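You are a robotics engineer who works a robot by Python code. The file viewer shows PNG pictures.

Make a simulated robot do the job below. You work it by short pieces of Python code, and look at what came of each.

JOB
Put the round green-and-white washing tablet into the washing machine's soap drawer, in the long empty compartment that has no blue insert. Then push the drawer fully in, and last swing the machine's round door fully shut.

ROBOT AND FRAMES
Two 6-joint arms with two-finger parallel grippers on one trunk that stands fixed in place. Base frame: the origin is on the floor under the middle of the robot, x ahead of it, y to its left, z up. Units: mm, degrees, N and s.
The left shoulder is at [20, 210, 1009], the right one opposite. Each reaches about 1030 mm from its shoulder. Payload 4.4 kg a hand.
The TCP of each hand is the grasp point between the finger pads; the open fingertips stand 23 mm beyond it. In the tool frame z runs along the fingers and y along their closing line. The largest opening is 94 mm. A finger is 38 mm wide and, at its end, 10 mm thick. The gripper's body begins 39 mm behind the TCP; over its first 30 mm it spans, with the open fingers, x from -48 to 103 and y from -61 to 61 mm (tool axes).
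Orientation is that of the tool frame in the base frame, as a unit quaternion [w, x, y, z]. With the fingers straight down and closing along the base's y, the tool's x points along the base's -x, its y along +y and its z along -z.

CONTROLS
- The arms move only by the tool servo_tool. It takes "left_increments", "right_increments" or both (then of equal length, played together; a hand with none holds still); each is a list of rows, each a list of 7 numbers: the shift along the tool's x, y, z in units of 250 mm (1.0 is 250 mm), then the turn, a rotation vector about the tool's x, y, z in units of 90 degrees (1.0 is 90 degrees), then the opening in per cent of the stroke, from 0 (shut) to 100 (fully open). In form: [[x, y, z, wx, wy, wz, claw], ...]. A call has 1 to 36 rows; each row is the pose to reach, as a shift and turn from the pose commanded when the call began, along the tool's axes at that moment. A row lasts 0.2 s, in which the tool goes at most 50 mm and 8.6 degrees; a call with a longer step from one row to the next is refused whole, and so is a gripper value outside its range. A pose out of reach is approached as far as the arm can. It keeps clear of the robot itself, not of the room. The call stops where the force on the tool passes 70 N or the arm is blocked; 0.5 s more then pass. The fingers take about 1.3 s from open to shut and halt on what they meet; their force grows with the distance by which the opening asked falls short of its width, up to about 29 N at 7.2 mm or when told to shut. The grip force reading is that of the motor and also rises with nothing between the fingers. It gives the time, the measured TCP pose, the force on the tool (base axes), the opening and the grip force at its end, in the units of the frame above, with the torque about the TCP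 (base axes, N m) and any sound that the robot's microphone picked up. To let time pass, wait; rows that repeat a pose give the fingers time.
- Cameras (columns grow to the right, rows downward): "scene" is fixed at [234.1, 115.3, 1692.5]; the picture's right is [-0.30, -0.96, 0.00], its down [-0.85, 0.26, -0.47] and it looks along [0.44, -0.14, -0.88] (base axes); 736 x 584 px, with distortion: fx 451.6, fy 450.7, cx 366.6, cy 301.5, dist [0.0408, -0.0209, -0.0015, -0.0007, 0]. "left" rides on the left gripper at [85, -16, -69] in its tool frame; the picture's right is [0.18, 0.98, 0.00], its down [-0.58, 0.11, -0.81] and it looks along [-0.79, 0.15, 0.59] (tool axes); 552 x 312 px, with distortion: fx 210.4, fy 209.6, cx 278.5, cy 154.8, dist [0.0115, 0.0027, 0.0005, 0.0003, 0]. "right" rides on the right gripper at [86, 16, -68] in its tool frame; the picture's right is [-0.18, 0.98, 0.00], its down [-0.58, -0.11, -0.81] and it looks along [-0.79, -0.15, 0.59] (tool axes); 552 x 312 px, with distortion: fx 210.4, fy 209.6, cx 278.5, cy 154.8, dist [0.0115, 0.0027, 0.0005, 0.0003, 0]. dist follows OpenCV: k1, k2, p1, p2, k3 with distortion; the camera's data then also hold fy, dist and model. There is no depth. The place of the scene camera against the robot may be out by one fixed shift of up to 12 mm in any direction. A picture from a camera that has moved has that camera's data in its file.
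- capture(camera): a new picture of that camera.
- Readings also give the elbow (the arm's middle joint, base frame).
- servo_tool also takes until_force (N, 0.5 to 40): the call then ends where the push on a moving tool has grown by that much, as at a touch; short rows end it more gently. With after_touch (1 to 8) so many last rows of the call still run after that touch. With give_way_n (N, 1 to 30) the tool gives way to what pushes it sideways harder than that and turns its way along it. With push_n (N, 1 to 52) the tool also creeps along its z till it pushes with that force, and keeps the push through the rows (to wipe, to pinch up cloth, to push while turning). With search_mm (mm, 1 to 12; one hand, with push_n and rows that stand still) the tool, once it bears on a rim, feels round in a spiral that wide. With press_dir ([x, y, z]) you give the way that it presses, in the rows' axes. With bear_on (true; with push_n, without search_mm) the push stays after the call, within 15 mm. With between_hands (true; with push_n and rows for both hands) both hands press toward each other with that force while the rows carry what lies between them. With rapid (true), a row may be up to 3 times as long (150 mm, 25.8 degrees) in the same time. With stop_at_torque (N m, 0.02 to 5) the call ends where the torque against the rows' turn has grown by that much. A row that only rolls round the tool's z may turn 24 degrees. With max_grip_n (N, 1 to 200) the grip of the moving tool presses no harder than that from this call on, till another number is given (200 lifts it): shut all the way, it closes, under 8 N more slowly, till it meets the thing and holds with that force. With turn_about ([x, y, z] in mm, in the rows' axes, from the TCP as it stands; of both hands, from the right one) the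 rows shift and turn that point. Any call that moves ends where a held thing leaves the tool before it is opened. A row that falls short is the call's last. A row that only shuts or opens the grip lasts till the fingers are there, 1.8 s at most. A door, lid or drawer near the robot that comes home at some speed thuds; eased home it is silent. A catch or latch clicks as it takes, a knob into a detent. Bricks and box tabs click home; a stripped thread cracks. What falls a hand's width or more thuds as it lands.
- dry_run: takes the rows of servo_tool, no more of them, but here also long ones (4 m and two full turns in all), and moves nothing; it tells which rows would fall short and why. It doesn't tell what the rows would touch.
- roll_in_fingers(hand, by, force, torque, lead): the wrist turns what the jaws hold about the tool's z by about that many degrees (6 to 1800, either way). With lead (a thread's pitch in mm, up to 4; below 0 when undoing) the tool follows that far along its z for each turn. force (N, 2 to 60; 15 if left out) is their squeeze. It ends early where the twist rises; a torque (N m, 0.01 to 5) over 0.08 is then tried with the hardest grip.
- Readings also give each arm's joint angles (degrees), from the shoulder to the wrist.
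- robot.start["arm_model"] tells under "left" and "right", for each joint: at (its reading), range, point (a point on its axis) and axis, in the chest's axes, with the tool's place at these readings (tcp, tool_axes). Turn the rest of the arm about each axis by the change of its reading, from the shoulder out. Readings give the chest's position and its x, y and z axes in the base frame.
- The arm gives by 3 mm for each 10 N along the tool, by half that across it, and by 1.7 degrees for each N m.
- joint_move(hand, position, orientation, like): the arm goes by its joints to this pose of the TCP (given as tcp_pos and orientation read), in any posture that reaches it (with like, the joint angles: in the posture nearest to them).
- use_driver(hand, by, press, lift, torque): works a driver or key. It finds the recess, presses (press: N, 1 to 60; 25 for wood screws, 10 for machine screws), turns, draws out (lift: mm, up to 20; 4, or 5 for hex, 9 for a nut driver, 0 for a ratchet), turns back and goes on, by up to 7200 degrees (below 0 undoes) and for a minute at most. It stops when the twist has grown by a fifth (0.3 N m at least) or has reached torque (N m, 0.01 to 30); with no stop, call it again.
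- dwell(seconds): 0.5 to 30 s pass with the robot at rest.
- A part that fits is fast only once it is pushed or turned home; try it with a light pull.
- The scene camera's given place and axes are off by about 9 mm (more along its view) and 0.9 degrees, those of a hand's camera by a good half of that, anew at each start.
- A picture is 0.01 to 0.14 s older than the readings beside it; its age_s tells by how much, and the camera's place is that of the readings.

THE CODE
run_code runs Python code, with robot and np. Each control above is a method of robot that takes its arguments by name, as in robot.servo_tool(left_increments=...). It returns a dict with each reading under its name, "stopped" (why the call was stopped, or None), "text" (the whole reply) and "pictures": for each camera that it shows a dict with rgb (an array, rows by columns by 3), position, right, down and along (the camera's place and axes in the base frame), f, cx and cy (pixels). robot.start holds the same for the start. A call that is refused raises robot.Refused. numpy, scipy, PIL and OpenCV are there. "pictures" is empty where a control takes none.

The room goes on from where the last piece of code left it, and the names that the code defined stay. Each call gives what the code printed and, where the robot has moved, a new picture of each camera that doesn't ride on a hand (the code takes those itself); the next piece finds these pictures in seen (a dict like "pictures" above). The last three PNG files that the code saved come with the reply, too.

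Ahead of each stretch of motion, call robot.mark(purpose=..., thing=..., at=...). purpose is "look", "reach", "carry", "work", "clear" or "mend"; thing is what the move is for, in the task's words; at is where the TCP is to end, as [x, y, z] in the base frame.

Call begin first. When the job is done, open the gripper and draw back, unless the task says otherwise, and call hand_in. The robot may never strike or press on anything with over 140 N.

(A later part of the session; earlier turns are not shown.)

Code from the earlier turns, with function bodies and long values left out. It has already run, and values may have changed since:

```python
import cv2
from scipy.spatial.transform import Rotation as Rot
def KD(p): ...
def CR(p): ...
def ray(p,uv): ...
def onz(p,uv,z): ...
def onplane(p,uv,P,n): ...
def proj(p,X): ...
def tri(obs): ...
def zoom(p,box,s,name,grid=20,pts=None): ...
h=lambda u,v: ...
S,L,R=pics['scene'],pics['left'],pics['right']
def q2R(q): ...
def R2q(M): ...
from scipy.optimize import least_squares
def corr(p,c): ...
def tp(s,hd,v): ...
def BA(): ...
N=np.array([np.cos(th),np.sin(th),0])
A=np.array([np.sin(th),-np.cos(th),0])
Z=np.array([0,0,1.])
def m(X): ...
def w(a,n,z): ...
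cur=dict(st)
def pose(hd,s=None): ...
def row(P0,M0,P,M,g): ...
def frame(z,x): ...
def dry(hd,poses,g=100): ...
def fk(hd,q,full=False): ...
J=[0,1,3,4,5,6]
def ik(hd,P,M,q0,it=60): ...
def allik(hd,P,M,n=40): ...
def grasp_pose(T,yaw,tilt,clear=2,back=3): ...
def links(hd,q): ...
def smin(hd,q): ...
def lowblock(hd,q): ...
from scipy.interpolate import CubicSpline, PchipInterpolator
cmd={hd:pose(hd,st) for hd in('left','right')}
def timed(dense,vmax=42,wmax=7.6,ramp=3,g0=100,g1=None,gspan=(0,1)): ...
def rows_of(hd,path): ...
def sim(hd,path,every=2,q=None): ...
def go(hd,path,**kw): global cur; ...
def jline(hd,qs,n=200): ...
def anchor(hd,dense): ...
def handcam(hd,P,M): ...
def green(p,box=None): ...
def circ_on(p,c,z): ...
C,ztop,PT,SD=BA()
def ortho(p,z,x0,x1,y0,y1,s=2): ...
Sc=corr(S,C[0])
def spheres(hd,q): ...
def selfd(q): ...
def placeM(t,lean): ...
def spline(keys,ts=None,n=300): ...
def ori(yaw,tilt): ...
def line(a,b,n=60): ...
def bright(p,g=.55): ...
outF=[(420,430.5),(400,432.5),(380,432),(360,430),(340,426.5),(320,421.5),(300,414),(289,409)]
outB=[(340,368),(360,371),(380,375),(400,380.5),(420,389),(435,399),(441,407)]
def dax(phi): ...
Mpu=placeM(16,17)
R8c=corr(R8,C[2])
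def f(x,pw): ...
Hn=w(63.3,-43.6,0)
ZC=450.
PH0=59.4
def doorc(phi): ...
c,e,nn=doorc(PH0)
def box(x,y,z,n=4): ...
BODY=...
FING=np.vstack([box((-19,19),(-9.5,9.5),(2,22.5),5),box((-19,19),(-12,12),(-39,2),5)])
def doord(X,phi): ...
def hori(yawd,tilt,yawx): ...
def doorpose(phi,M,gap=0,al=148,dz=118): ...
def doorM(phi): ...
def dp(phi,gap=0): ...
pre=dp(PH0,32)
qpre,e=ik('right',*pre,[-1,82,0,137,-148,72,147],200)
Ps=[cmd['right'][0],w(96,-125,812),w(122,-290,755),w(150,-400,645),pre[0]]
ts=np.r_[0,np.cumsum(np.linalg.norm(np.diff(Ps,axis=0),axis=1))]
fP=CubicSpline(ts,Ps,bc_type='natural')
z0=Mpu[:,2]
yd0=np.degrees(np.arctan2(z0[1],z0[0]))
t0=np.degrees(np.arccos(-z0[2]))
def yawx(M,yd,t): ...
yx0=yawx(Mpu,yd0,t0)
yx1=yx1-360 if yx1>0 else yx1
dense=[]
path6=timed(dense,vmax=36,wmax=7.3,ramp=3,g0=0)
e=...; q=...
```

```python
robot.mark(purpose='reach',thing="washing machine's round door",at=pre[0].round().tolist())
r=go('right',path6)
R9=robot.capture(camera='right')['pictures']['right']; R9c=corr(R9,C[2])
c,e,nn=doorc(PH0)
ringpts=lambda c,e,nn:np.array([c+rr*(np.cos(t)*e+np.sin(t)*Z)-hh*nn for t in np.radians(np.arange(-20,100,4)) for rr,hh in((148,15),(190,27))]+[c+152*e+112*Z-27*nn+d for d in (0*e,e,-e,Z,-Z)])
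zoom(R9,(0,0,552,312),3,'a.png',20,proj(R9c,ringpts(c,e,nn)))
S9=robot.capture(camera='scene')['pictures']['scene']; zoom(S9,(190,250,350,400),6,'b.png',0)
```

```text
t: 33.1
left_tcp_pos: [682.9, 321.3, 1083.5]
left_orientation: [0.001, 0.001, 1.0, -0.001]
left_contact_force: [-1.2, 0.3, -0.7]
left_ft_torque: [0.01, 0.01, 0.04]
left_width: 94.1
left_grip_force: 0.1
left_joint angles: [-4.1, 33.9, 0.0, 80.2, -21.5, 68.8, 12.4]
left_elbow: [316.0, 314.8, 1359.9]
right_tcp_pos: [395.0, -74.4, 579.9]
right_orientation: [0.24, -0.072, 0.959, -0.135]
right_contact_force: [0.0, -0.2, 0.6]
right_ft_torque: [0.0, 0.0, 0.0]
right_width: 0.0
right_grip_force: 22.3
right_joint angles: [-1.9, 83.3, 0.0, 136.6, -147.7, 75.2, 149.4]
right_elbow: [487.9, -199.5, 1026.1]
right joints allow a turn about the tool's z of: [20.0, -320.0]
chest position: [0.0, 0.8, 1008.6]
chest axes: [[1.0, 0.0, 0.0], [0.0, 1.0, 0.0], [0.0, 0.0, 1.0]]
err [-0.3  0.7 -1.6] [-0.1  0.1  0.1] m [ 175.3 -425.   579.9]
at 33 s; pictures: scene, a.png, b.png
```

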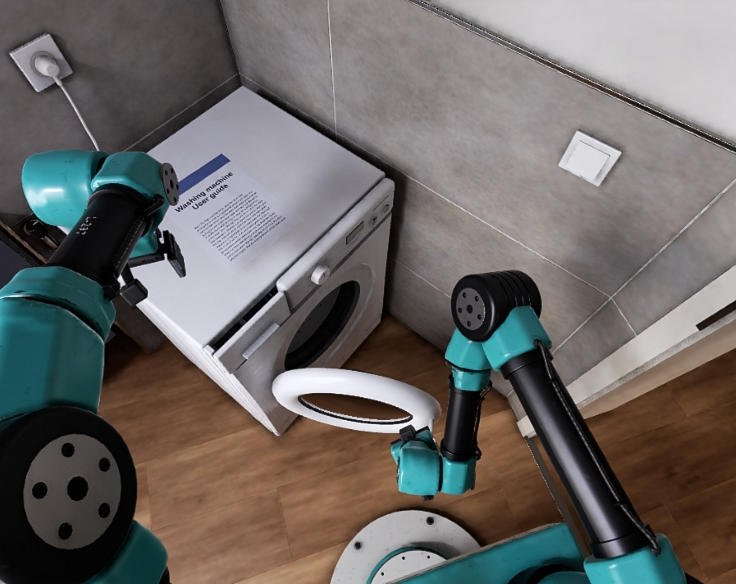

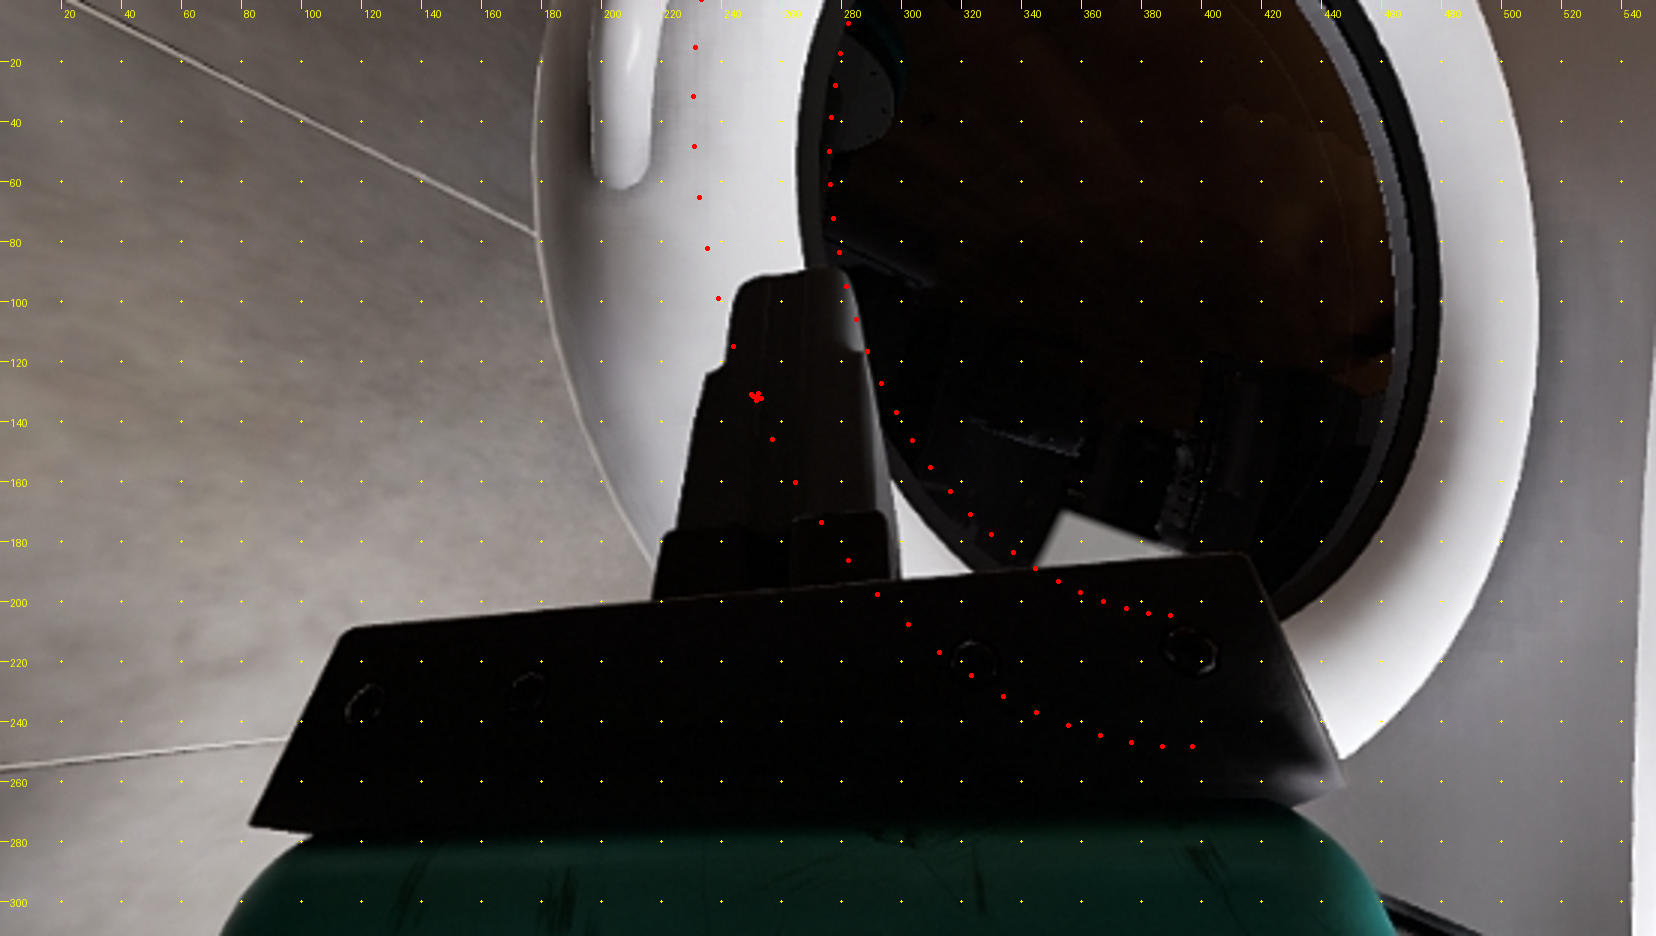

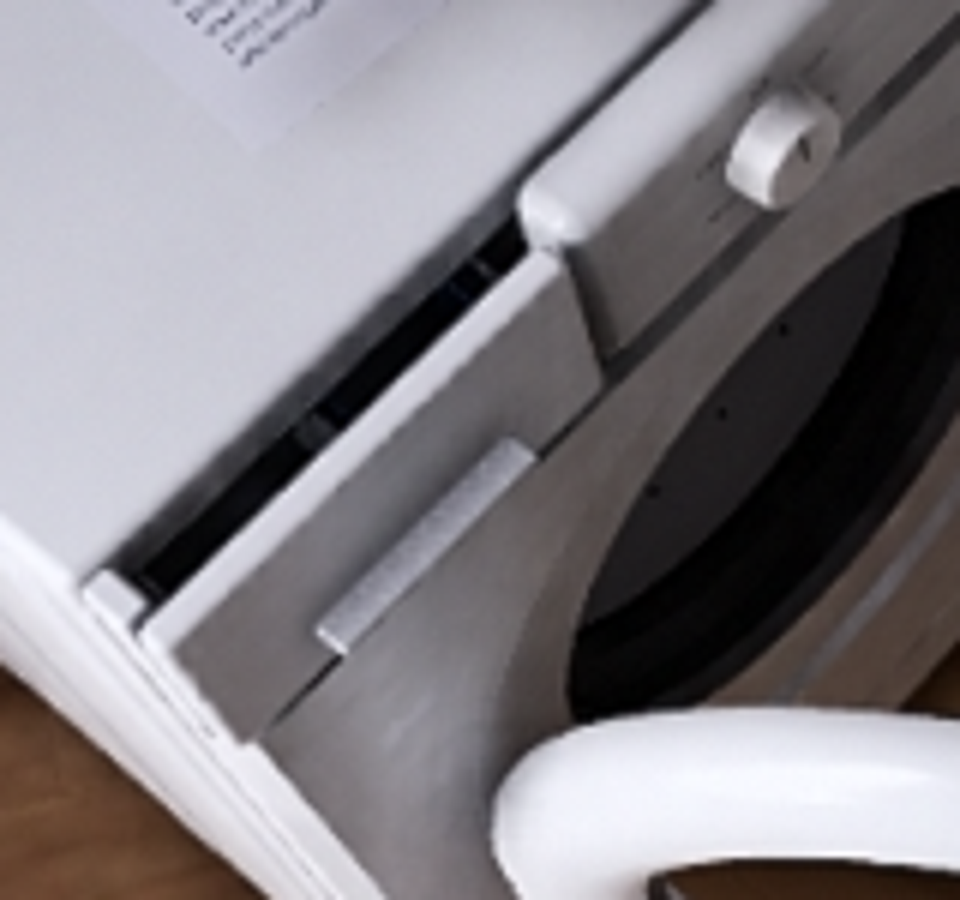

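```python
sil=[(Sc,uv) for uv in outF+outB+[(438,419),(310,392.5),(330,392.7),(350,394.7),(370,398),(390,403.5),(405,410),(271.5,388),(280,373.5),(300,368.5),(277,400.5)]]+[(R8c,uv) for uv in [(500,0),(460,16.5),(420,34),(390,48),(362,55),(340,52),(331,40)]]+[(R9c,uv) for uv in [(181,0),(176.5,50),(180,100),(190,140),(214,186),(493,0),(507,45),(512.5,100),(507,160),(490,205),(465,239)]]
rays=[ray(p,uv) for p,uv in sil]; tt=np.linspace(80,1700,1620)
for pw in (2,2.5):
    o3=least_squares(f,[170,-240,60,200,40,28,445],args=(pw,)); print(pw,'a,n,phi,R,rr,rt,z',o3.x,o3.cost,o3.fun)
    Dn=o3.x; e2,n2=dax(Dn[2]); c2=w(Dn[0],Dn[1],Dn[6]); X=c+152*e+112*Z-27*nn-c2; print(' push point',X@e2,X[2],np.hypot(X@e2,X[2]),X@n2)
```

```text
2 a,n,phi,R,rr,rt,z [ 176.  -245.6   60.1  190.9   43.5   28.2  449.4] 26.01052896132545 [ 0.1  0.3  0.7  1.5  1.6  1.5 -0.4  0.2 -0.3 -1.2 -0.9 -0.1 -0.1  0.8
  1.2 -3.5 -0.5  0.3  0.1 -0.8 -0.8 -0.  -1.   1.8 -0.5  0.4 -0.1 -1.9
 -2.   0.7  0.5 -1.6  0.4 -1.1 -0.7  0.6  1.6  1.1 -1.  -0.4 -0.7  0.7
  1.   0.5  0.9]
 push point 154.75092971301066 112.63983711732959 191.4042401642652 -27.768723912773
2.5 a,n,phi,R,rr,rt,z [ 176.1 -246.3   60.2  191.3   42.    26.4  449.2] 30.62032728872778 [-0.9  0.1  0.9  1.9  2.2  2.  -0.   0.2 -0.  -0.9 -0.6  0.  -0.3  0.1
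  0.9 -4.1 -0.8  0.4  0.3 -0.6 -0.8 -0.4 -0.2  1.4 -0.8 -0.1 -0.1 -1.9
 -1.9  0.6  0.  -1.3  0.6 -1.1 -0.5  1.1  2.2  1.7 -1.1 -0.4 -0.8  0.5
  0.5 -0.1  0.8]
 push point 154.1902931101492 112.82528822771116 191.0607027964145 -27.27071800801135
at 33 s; pictures: none, as the robot has not moved
```

```python
dense=[dp(PH0,g) for g in np.linspace(32,0,20)[:-1]]+[dp(p) for p in np.linspace(PH0,5,220)]
path7=timed(dense,vmax=[11,15,21,21,21,21,21,19,15,11],wmax=5,ramp=2,g0=0); print(len(path7))
d=robot.dry_run(right_increments=rows_of('right',path7))['text']; print(d); assert 'every row' in d
robot.mark(purpose='work',thing="swing the machine's round door fully shut",at=dp(0)[0].round().tolist())
r=go('right',path7)
R10=robot.capture(camera='right')['pictures']['right']
zoom(R10,(0,0,552,312),2,'a.png',0,proj(corr(R10,C[2]),ringpts(*doorc(5))))
```

```text
25
every row is in reach
t: 38.4
left_tcp_pos: [682.9, 321.3, 1083.5]
left_orientation: [0.001, 0.001, 1.0, 0.0]
left_contact_force: [0.9, -0.1, 0.4]
left_ft_torque: [0.03, 0.02, 0.02]
left_width: 94.1
left_grip_force: 0.1
left_joint angles: [-4.1, 33.9, 0.0, 80.2, -21.5, 68.8, 12.4]
left_elbow: [316.0, 314.8, 1359.9]
right_tcp_pos: [774.9, -131.4, 579.8]
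right_orientation: [0.299, -0.305, 0.897, -0.108]
right_contact_force: [0.6, 0.0, 0.8]
right_ft_torque: [-0.02, 0.02, 0.01]
right_width: 0.0
right_grip_force: 23.0
right_joint angles: [7.6, 80.7, 0.0, 82.3, -152.8, 26.2, 99.0]
right_elbow: [484.5, -281.9, 1017.7]
right joints allow a turn about the tool's z of: [70.0, -270.0]
chest position: [0.0, 0.8, 1008.6]
chest axes: [[1.0, 0.0, 0.0], [0.0, 1.0, 0.0], [0.0, 0.0, 1.0]]
err [-1.5 -1.  -0.4] [ 0.1  0.4 -0.2] m [ 435.  -141.9  579.8]
at 38 s; pictures: scene, a.png
```

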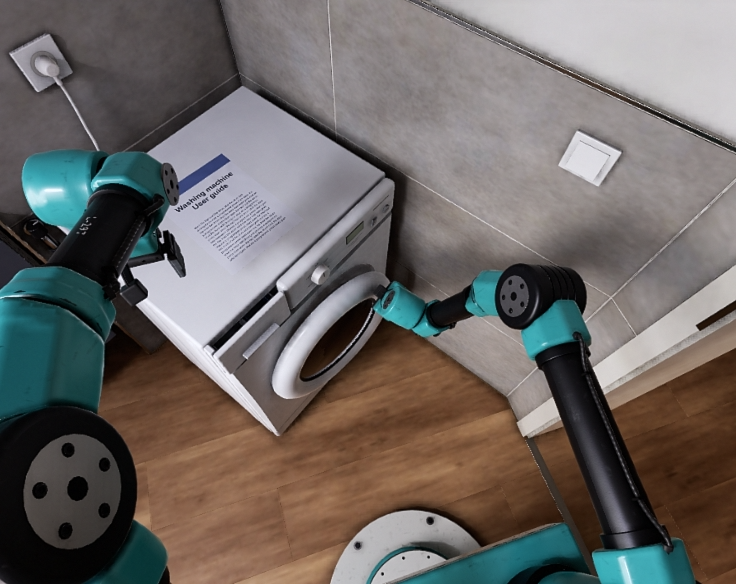

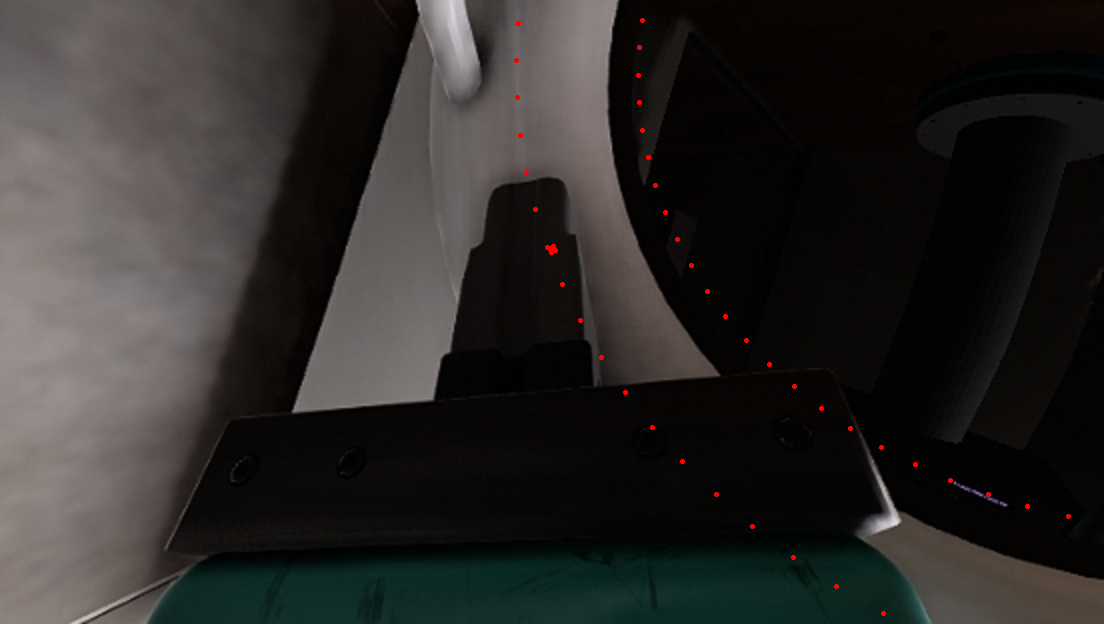

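```python
path8=[(*dp(p),0) for p in np.linspace(5,-3.5,16)[1:]]
d=robot.dry_run(right_increments=rows_of('right',path8))['text']; print(d); assert 'every row' in d
robot.mark(purpose='work',thing="swing the machine's round door fully shut",at=dp(0)[0].round().tolist())
r=go('right',path8,until_force=32)
R11=robot.capture(camera='right')['pictures']['right']
zoom(R11,(0,0,552,312),2,'a.png',0,proj(corr(R11,C[2]),ringpts(*doorc(0))))
S11=robot.capture(camera='scene')['pictures']['scene']; zoom(S11,(250,240,420,420),6,'b.png',0)
```

```text
every row is in reach
t: 41.3
left_tcp_pos: [682.9, 323.7, 1084.5]
left_orientation: [0.001, 0.001, 1.0, 0.0]
left_contact_force: [-0.3, -0.5, 0.4]
left_ft_torque: [-0.01, 0.0, -0.05]
left_width: 94.1
left_grip_force: 0.1
left_joint angles: [-4.0, 33.8, 0.0, 80.4, -21.5, 68.7, 12.3]
left_elbow: [313.4, 316.6, 1358.5]
right_tcp_pos: [800.8, -116.9, 580.8]
right_orientation: [0.301, -0.327, 0.889, -0.113]
right_contact_force: [-4.5, -2.0, 2.7]
right_ft_torque: [0.03, -0.05, 0.0]
right_width: 0.0
right_grip_force: 22.4
right_joint angles: [6.1, 82.8, 0.0, 76.9, -148.1, 23.3, 92.5]
right_elbow: [485.9, -261.8, 1007.4]
right joints allow a turn about the tool's z of: [80.0, -260.0]
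chest position: [0.0, 0.8, 1008.6]
chest axes: [[1.0, 0.0005, 0.0001], [-0.0005, 1.0, 0.0], [-0.0001, 0.0, 1.0]]
heard: click
stopped in row 12 (right hand): the force on the tool changed by as much as was asked; the commanded pose now lies on the row's line, as far along as the tool got
err [-27.  -10.8   0.7] [-0.1  0.5 -0.2] m [ 437.5 -112.3  580.8]
at 41 s; pictures: scene, a.png, b.png
```

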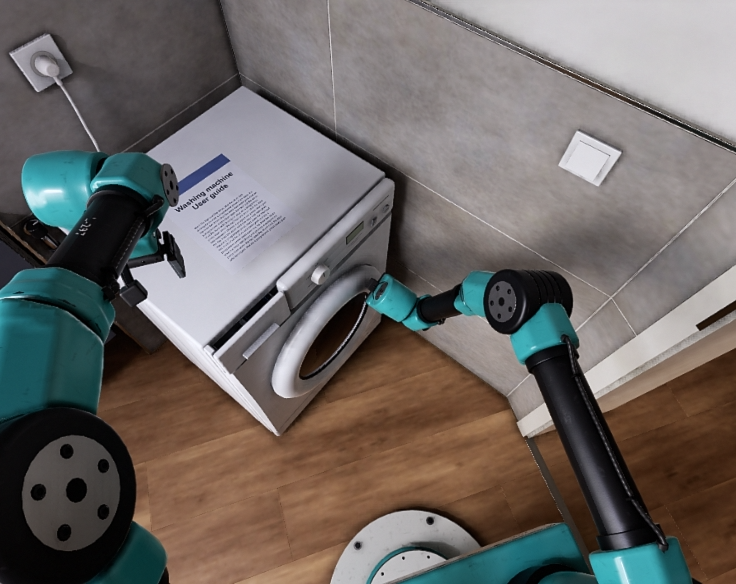

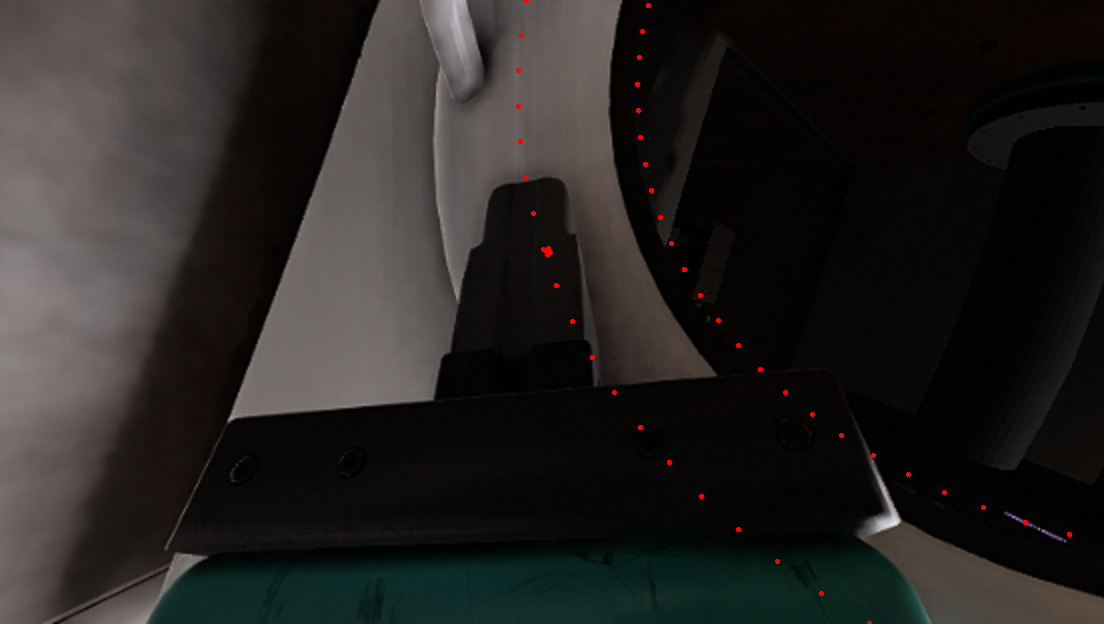

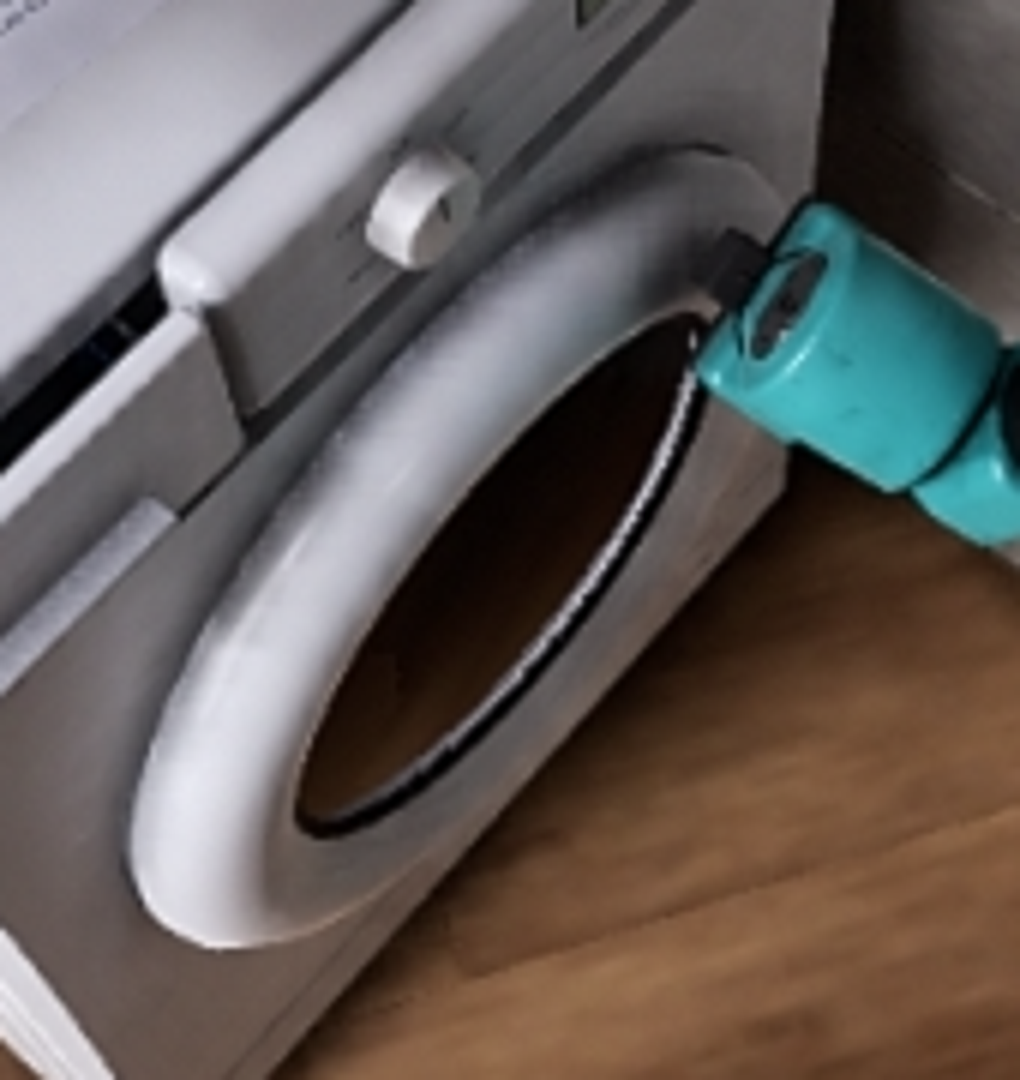

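```python
P0,M0=cmd['right']
keys=[(P0,M0),(P0-55*N-6*A+15*Z,M0),(w(385,-280,700),hori(-12,28,-140))]
path9=timed(spline(keys),vmax=32,wmax=6,ramp=3,g0=0,g1=100,gspan=(.15,1))
sim('right',path9,2)
d=robot.dry_run(right_increments=rows_of('right',path9))['text']; print(d); assert 'every row' in d
robot.mark(purpose='clear',thing="washing machine's round door",at=path9[-1][0].round().tolist())
r=go('right',path9)
S12=robot.capture(camera='scene')['pictures']['scene']; zoom(S12,(190,170,420,430),4,'a.png',0)
R12=robot.capture(camera='right')['pictures']['right']; zoom(bright(R12,.75),(0,0,552,312),2,'b.png',0)
g=lambda p:cv2.cvtColor(p['rgb'],cv2.COLOR_RGB2GRAY).astype(np.float32)
def shift(a,b,bx):
    x0,y0,x1,y1=bx; W=np.eye(2,3,dtype=np.float32)
    return cv2.findTransformECC(g(a)[y0:y1,x0:x1],g(b)[y0:y1,x0:x1],W,cv2.MOTION_TRANSLATION)[1][:,2].round(2).tolist()
print('door px',shift(S11,S12,(325,285,364,360)),'drawer px',shift(S9,S12,(215,290,275,365)),'guide px',shift(S,S12,(190,150,280,260)),'knob px',shift(S,S12,(308,262,332,287)))
```

```text
0 [   7.   82.   79. -150.   24.   94.] e0.0 s52 tcp [ 437. -121.  583.] cam [ 417. -237.  587.] wr [ 376. -210.  723.] f1 [ 395. -270.  692.] el [ 386. -458. 1014.]
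2 [   9.   78.   87. -157.   28.  100.] e0.0 s60 tcp [ 432. -161.  593.] cam [ 413. -278.  598.] wr [ 372. -250.  734.] f1 [ 397. -310.  706.] el [ 405. -477. 1040.]
4 [   9.   72.   99. -157.   32.  100.] e0.0 s68 tcp [ 420. -211.  622.] cam [ 400. -327.  632.] wr [ 359. -293.  767.] f1 [ 384. -355.  742.] el [ 418. -497. 1085.]
6 [   8.   65.  110. -150.   34.   95.] e0.0 s69 tcp [ 402. -251.  662.] cam [ 380. -365.  682.] wr [ 342. -320.  814.] f1 [ 360. -384.  792.] el [ 414. -511. 1138.]
8 [   6.   60.  116. -144.   35.   92.] e0.0 s68 tcp [ 388. -275.  694.] cam [ 365. -388.  720.] wr [ 328. -335.  849.] f1 [ 341. -401.  829.] el [ 405. -520. 1176.]
9 [   6.   60.  117. -142.   35.   91.] e0.0 s68 tcp [ 385. -280.  700.] cam [ 362. -393.  728.] wr [ 325. -338.  856.] f1 [ 338. -404.  836.] el [ 403. -522. 1184.]
every row is in reach
t: 43.7
left_tcp_pos: [683.5, 321.5, 1085.2]
left_orientation: [0.001, 0.001, 1.0, -0.001]
left_contact_force: [-0.7, -0.8, 0.4]
left_ft_torque: [-0.02, -0.01, -0.01]
left_width: 94.1
left_grip_force: 0.1
left_joint angles: [-4.0, 33.9, 0.0, 80.1, -21.5, 68.8, 12.3]
left_elbow: [313.8, 315.1, 1358.9]
right_tcp_pos: [631.9, -168.6, 697.6]
right_orientation: [0.211, -0.334, 0.909, -0.13]
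right_contact_force: [0.0, 0.3, 0.7]
right_ft_torque: [-0.02, 0.02, -0.01]
right_width: 93.8
right_grip_force: 0.1
right_joint angles: [6.1, 59.7, 0.0, 117.1, -143.9, 35.0, 91.7]
right_elbow: [441.4, -321.6, 1182.0]
right joints allow a turn about the tool's z of: [80.0, -260.0]
chest position: [0.0, 0.8, 1008.6]
chest axes: [[1.0, 0.0, 0.0], [0.0, 1.0, 0.0], [0.0, 0.0, 1.0]]
err [-0.6 -1.4 -2.4] [-0.1 -0.7  0.4] m [ 385.9 -281.3  697.6]
door px [-0.30000001192092896, 0.46000000834465027] drawer px [0.05000000074505806, -0.10000000149011612] guide px [-0.009999999776482582, 0.0] knob px [0.07000000029802322, 0.019999999552965164]
at 44 s; pictures: scene, a.png, b.png
```

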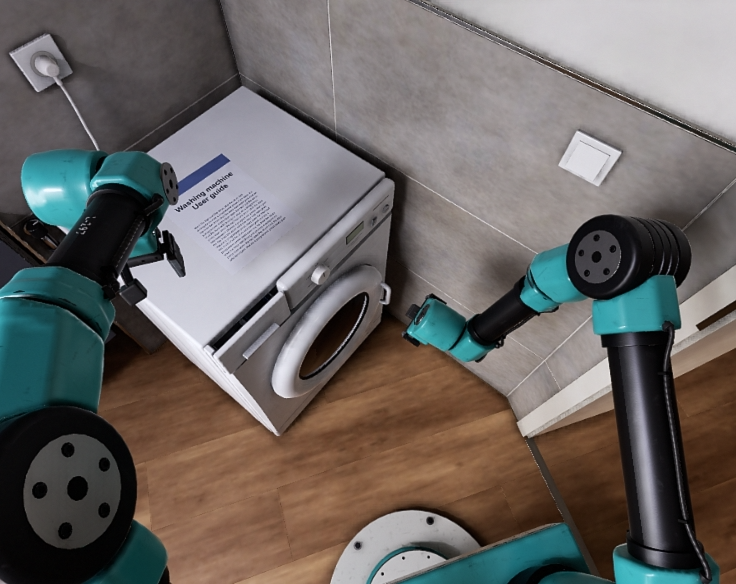

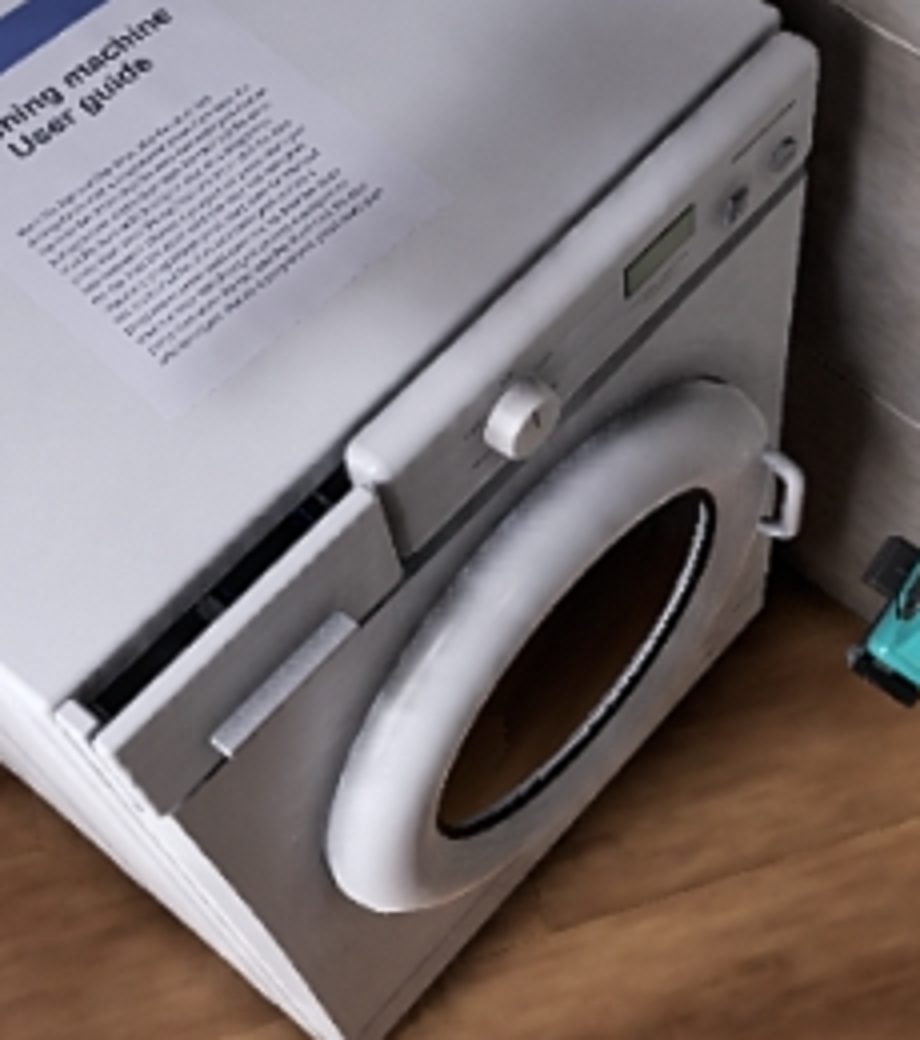

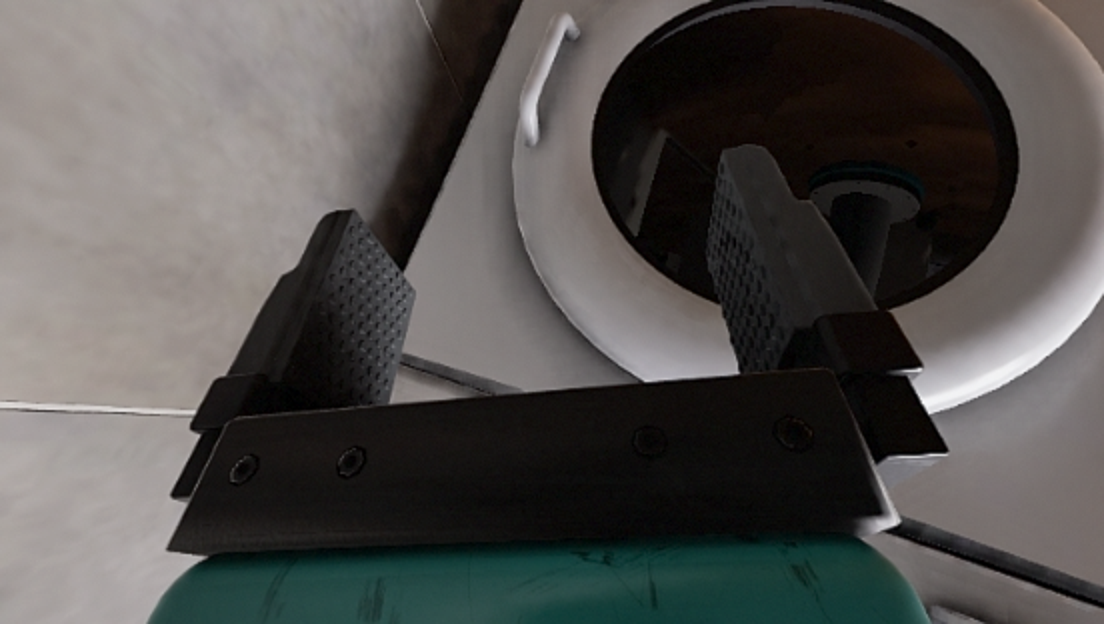

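```python
def edge(p,bx,thr):
    x0,y0,x1,y1=bx; im=cv2.resize(g(p)[y0:y1,x0:x1],None,fx=4,fy=4,interpolation=cv2.INTER_CUBIC)
    mk=cv2.morphologyEx((im<thr).astype(np.uint8),cv2.MORPH_CLOSE,np.ones((15,15),np.uint8))
    c_=max(cv2.findContours(mk,cv2.RETR_EXTERNAL,cv2.CHAIN_APPROX_NONE)[0],key=cv2.contourArea)[:,0]
    return (c_[::15]+.5)/4-.5+[x0,y0]
eS=edge(S12,(292,286,375,386),50)
def ff(x):
    e,nn=dax(x[2]); c=w(x[0],x[1],449.3)
    ell=proj(Sc,np.array([c+x[3]*(np.cos(t)*e+np.sin(t)*Z) for t in np.linspace(0,2*np.pi,720)]))
    out=[]
    for uv in eS:
        i=np.argmin(((ell-uv)**2).sum(1)); t=ell[(i+1)%719]-ell[(i-1)%719]; d=uv-ell[i]; out.append((t[0]*d[1]-t[1]*d[0])/np.linalg.norm(t))
    return np.array(out)
o=least_squares(ff,[297,-75,0,158],loss='soft_l1'); print('door a,n,angle,r',o.x,'rms px',o.fun.std())
for uv in [(289.5,312.5),(230.5,373.5)]: print('drawer face',m(onz(Sc,uv,734)))
print('panel face',m(PT['d1']))
```

```text
door a,n,angle,r [293.6 -73.6  -0.6 153.5] rms px 0.7778385953272597
drawer face [188.3 -38.9 734. ]
drawer face [  0.  -41.9 734. ]
panel face [396.2 -37.8 777.7]
at 44 s; pictures: none, as the robot has not moved
```

Request:
hand_in()

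```text
Handed in.
```

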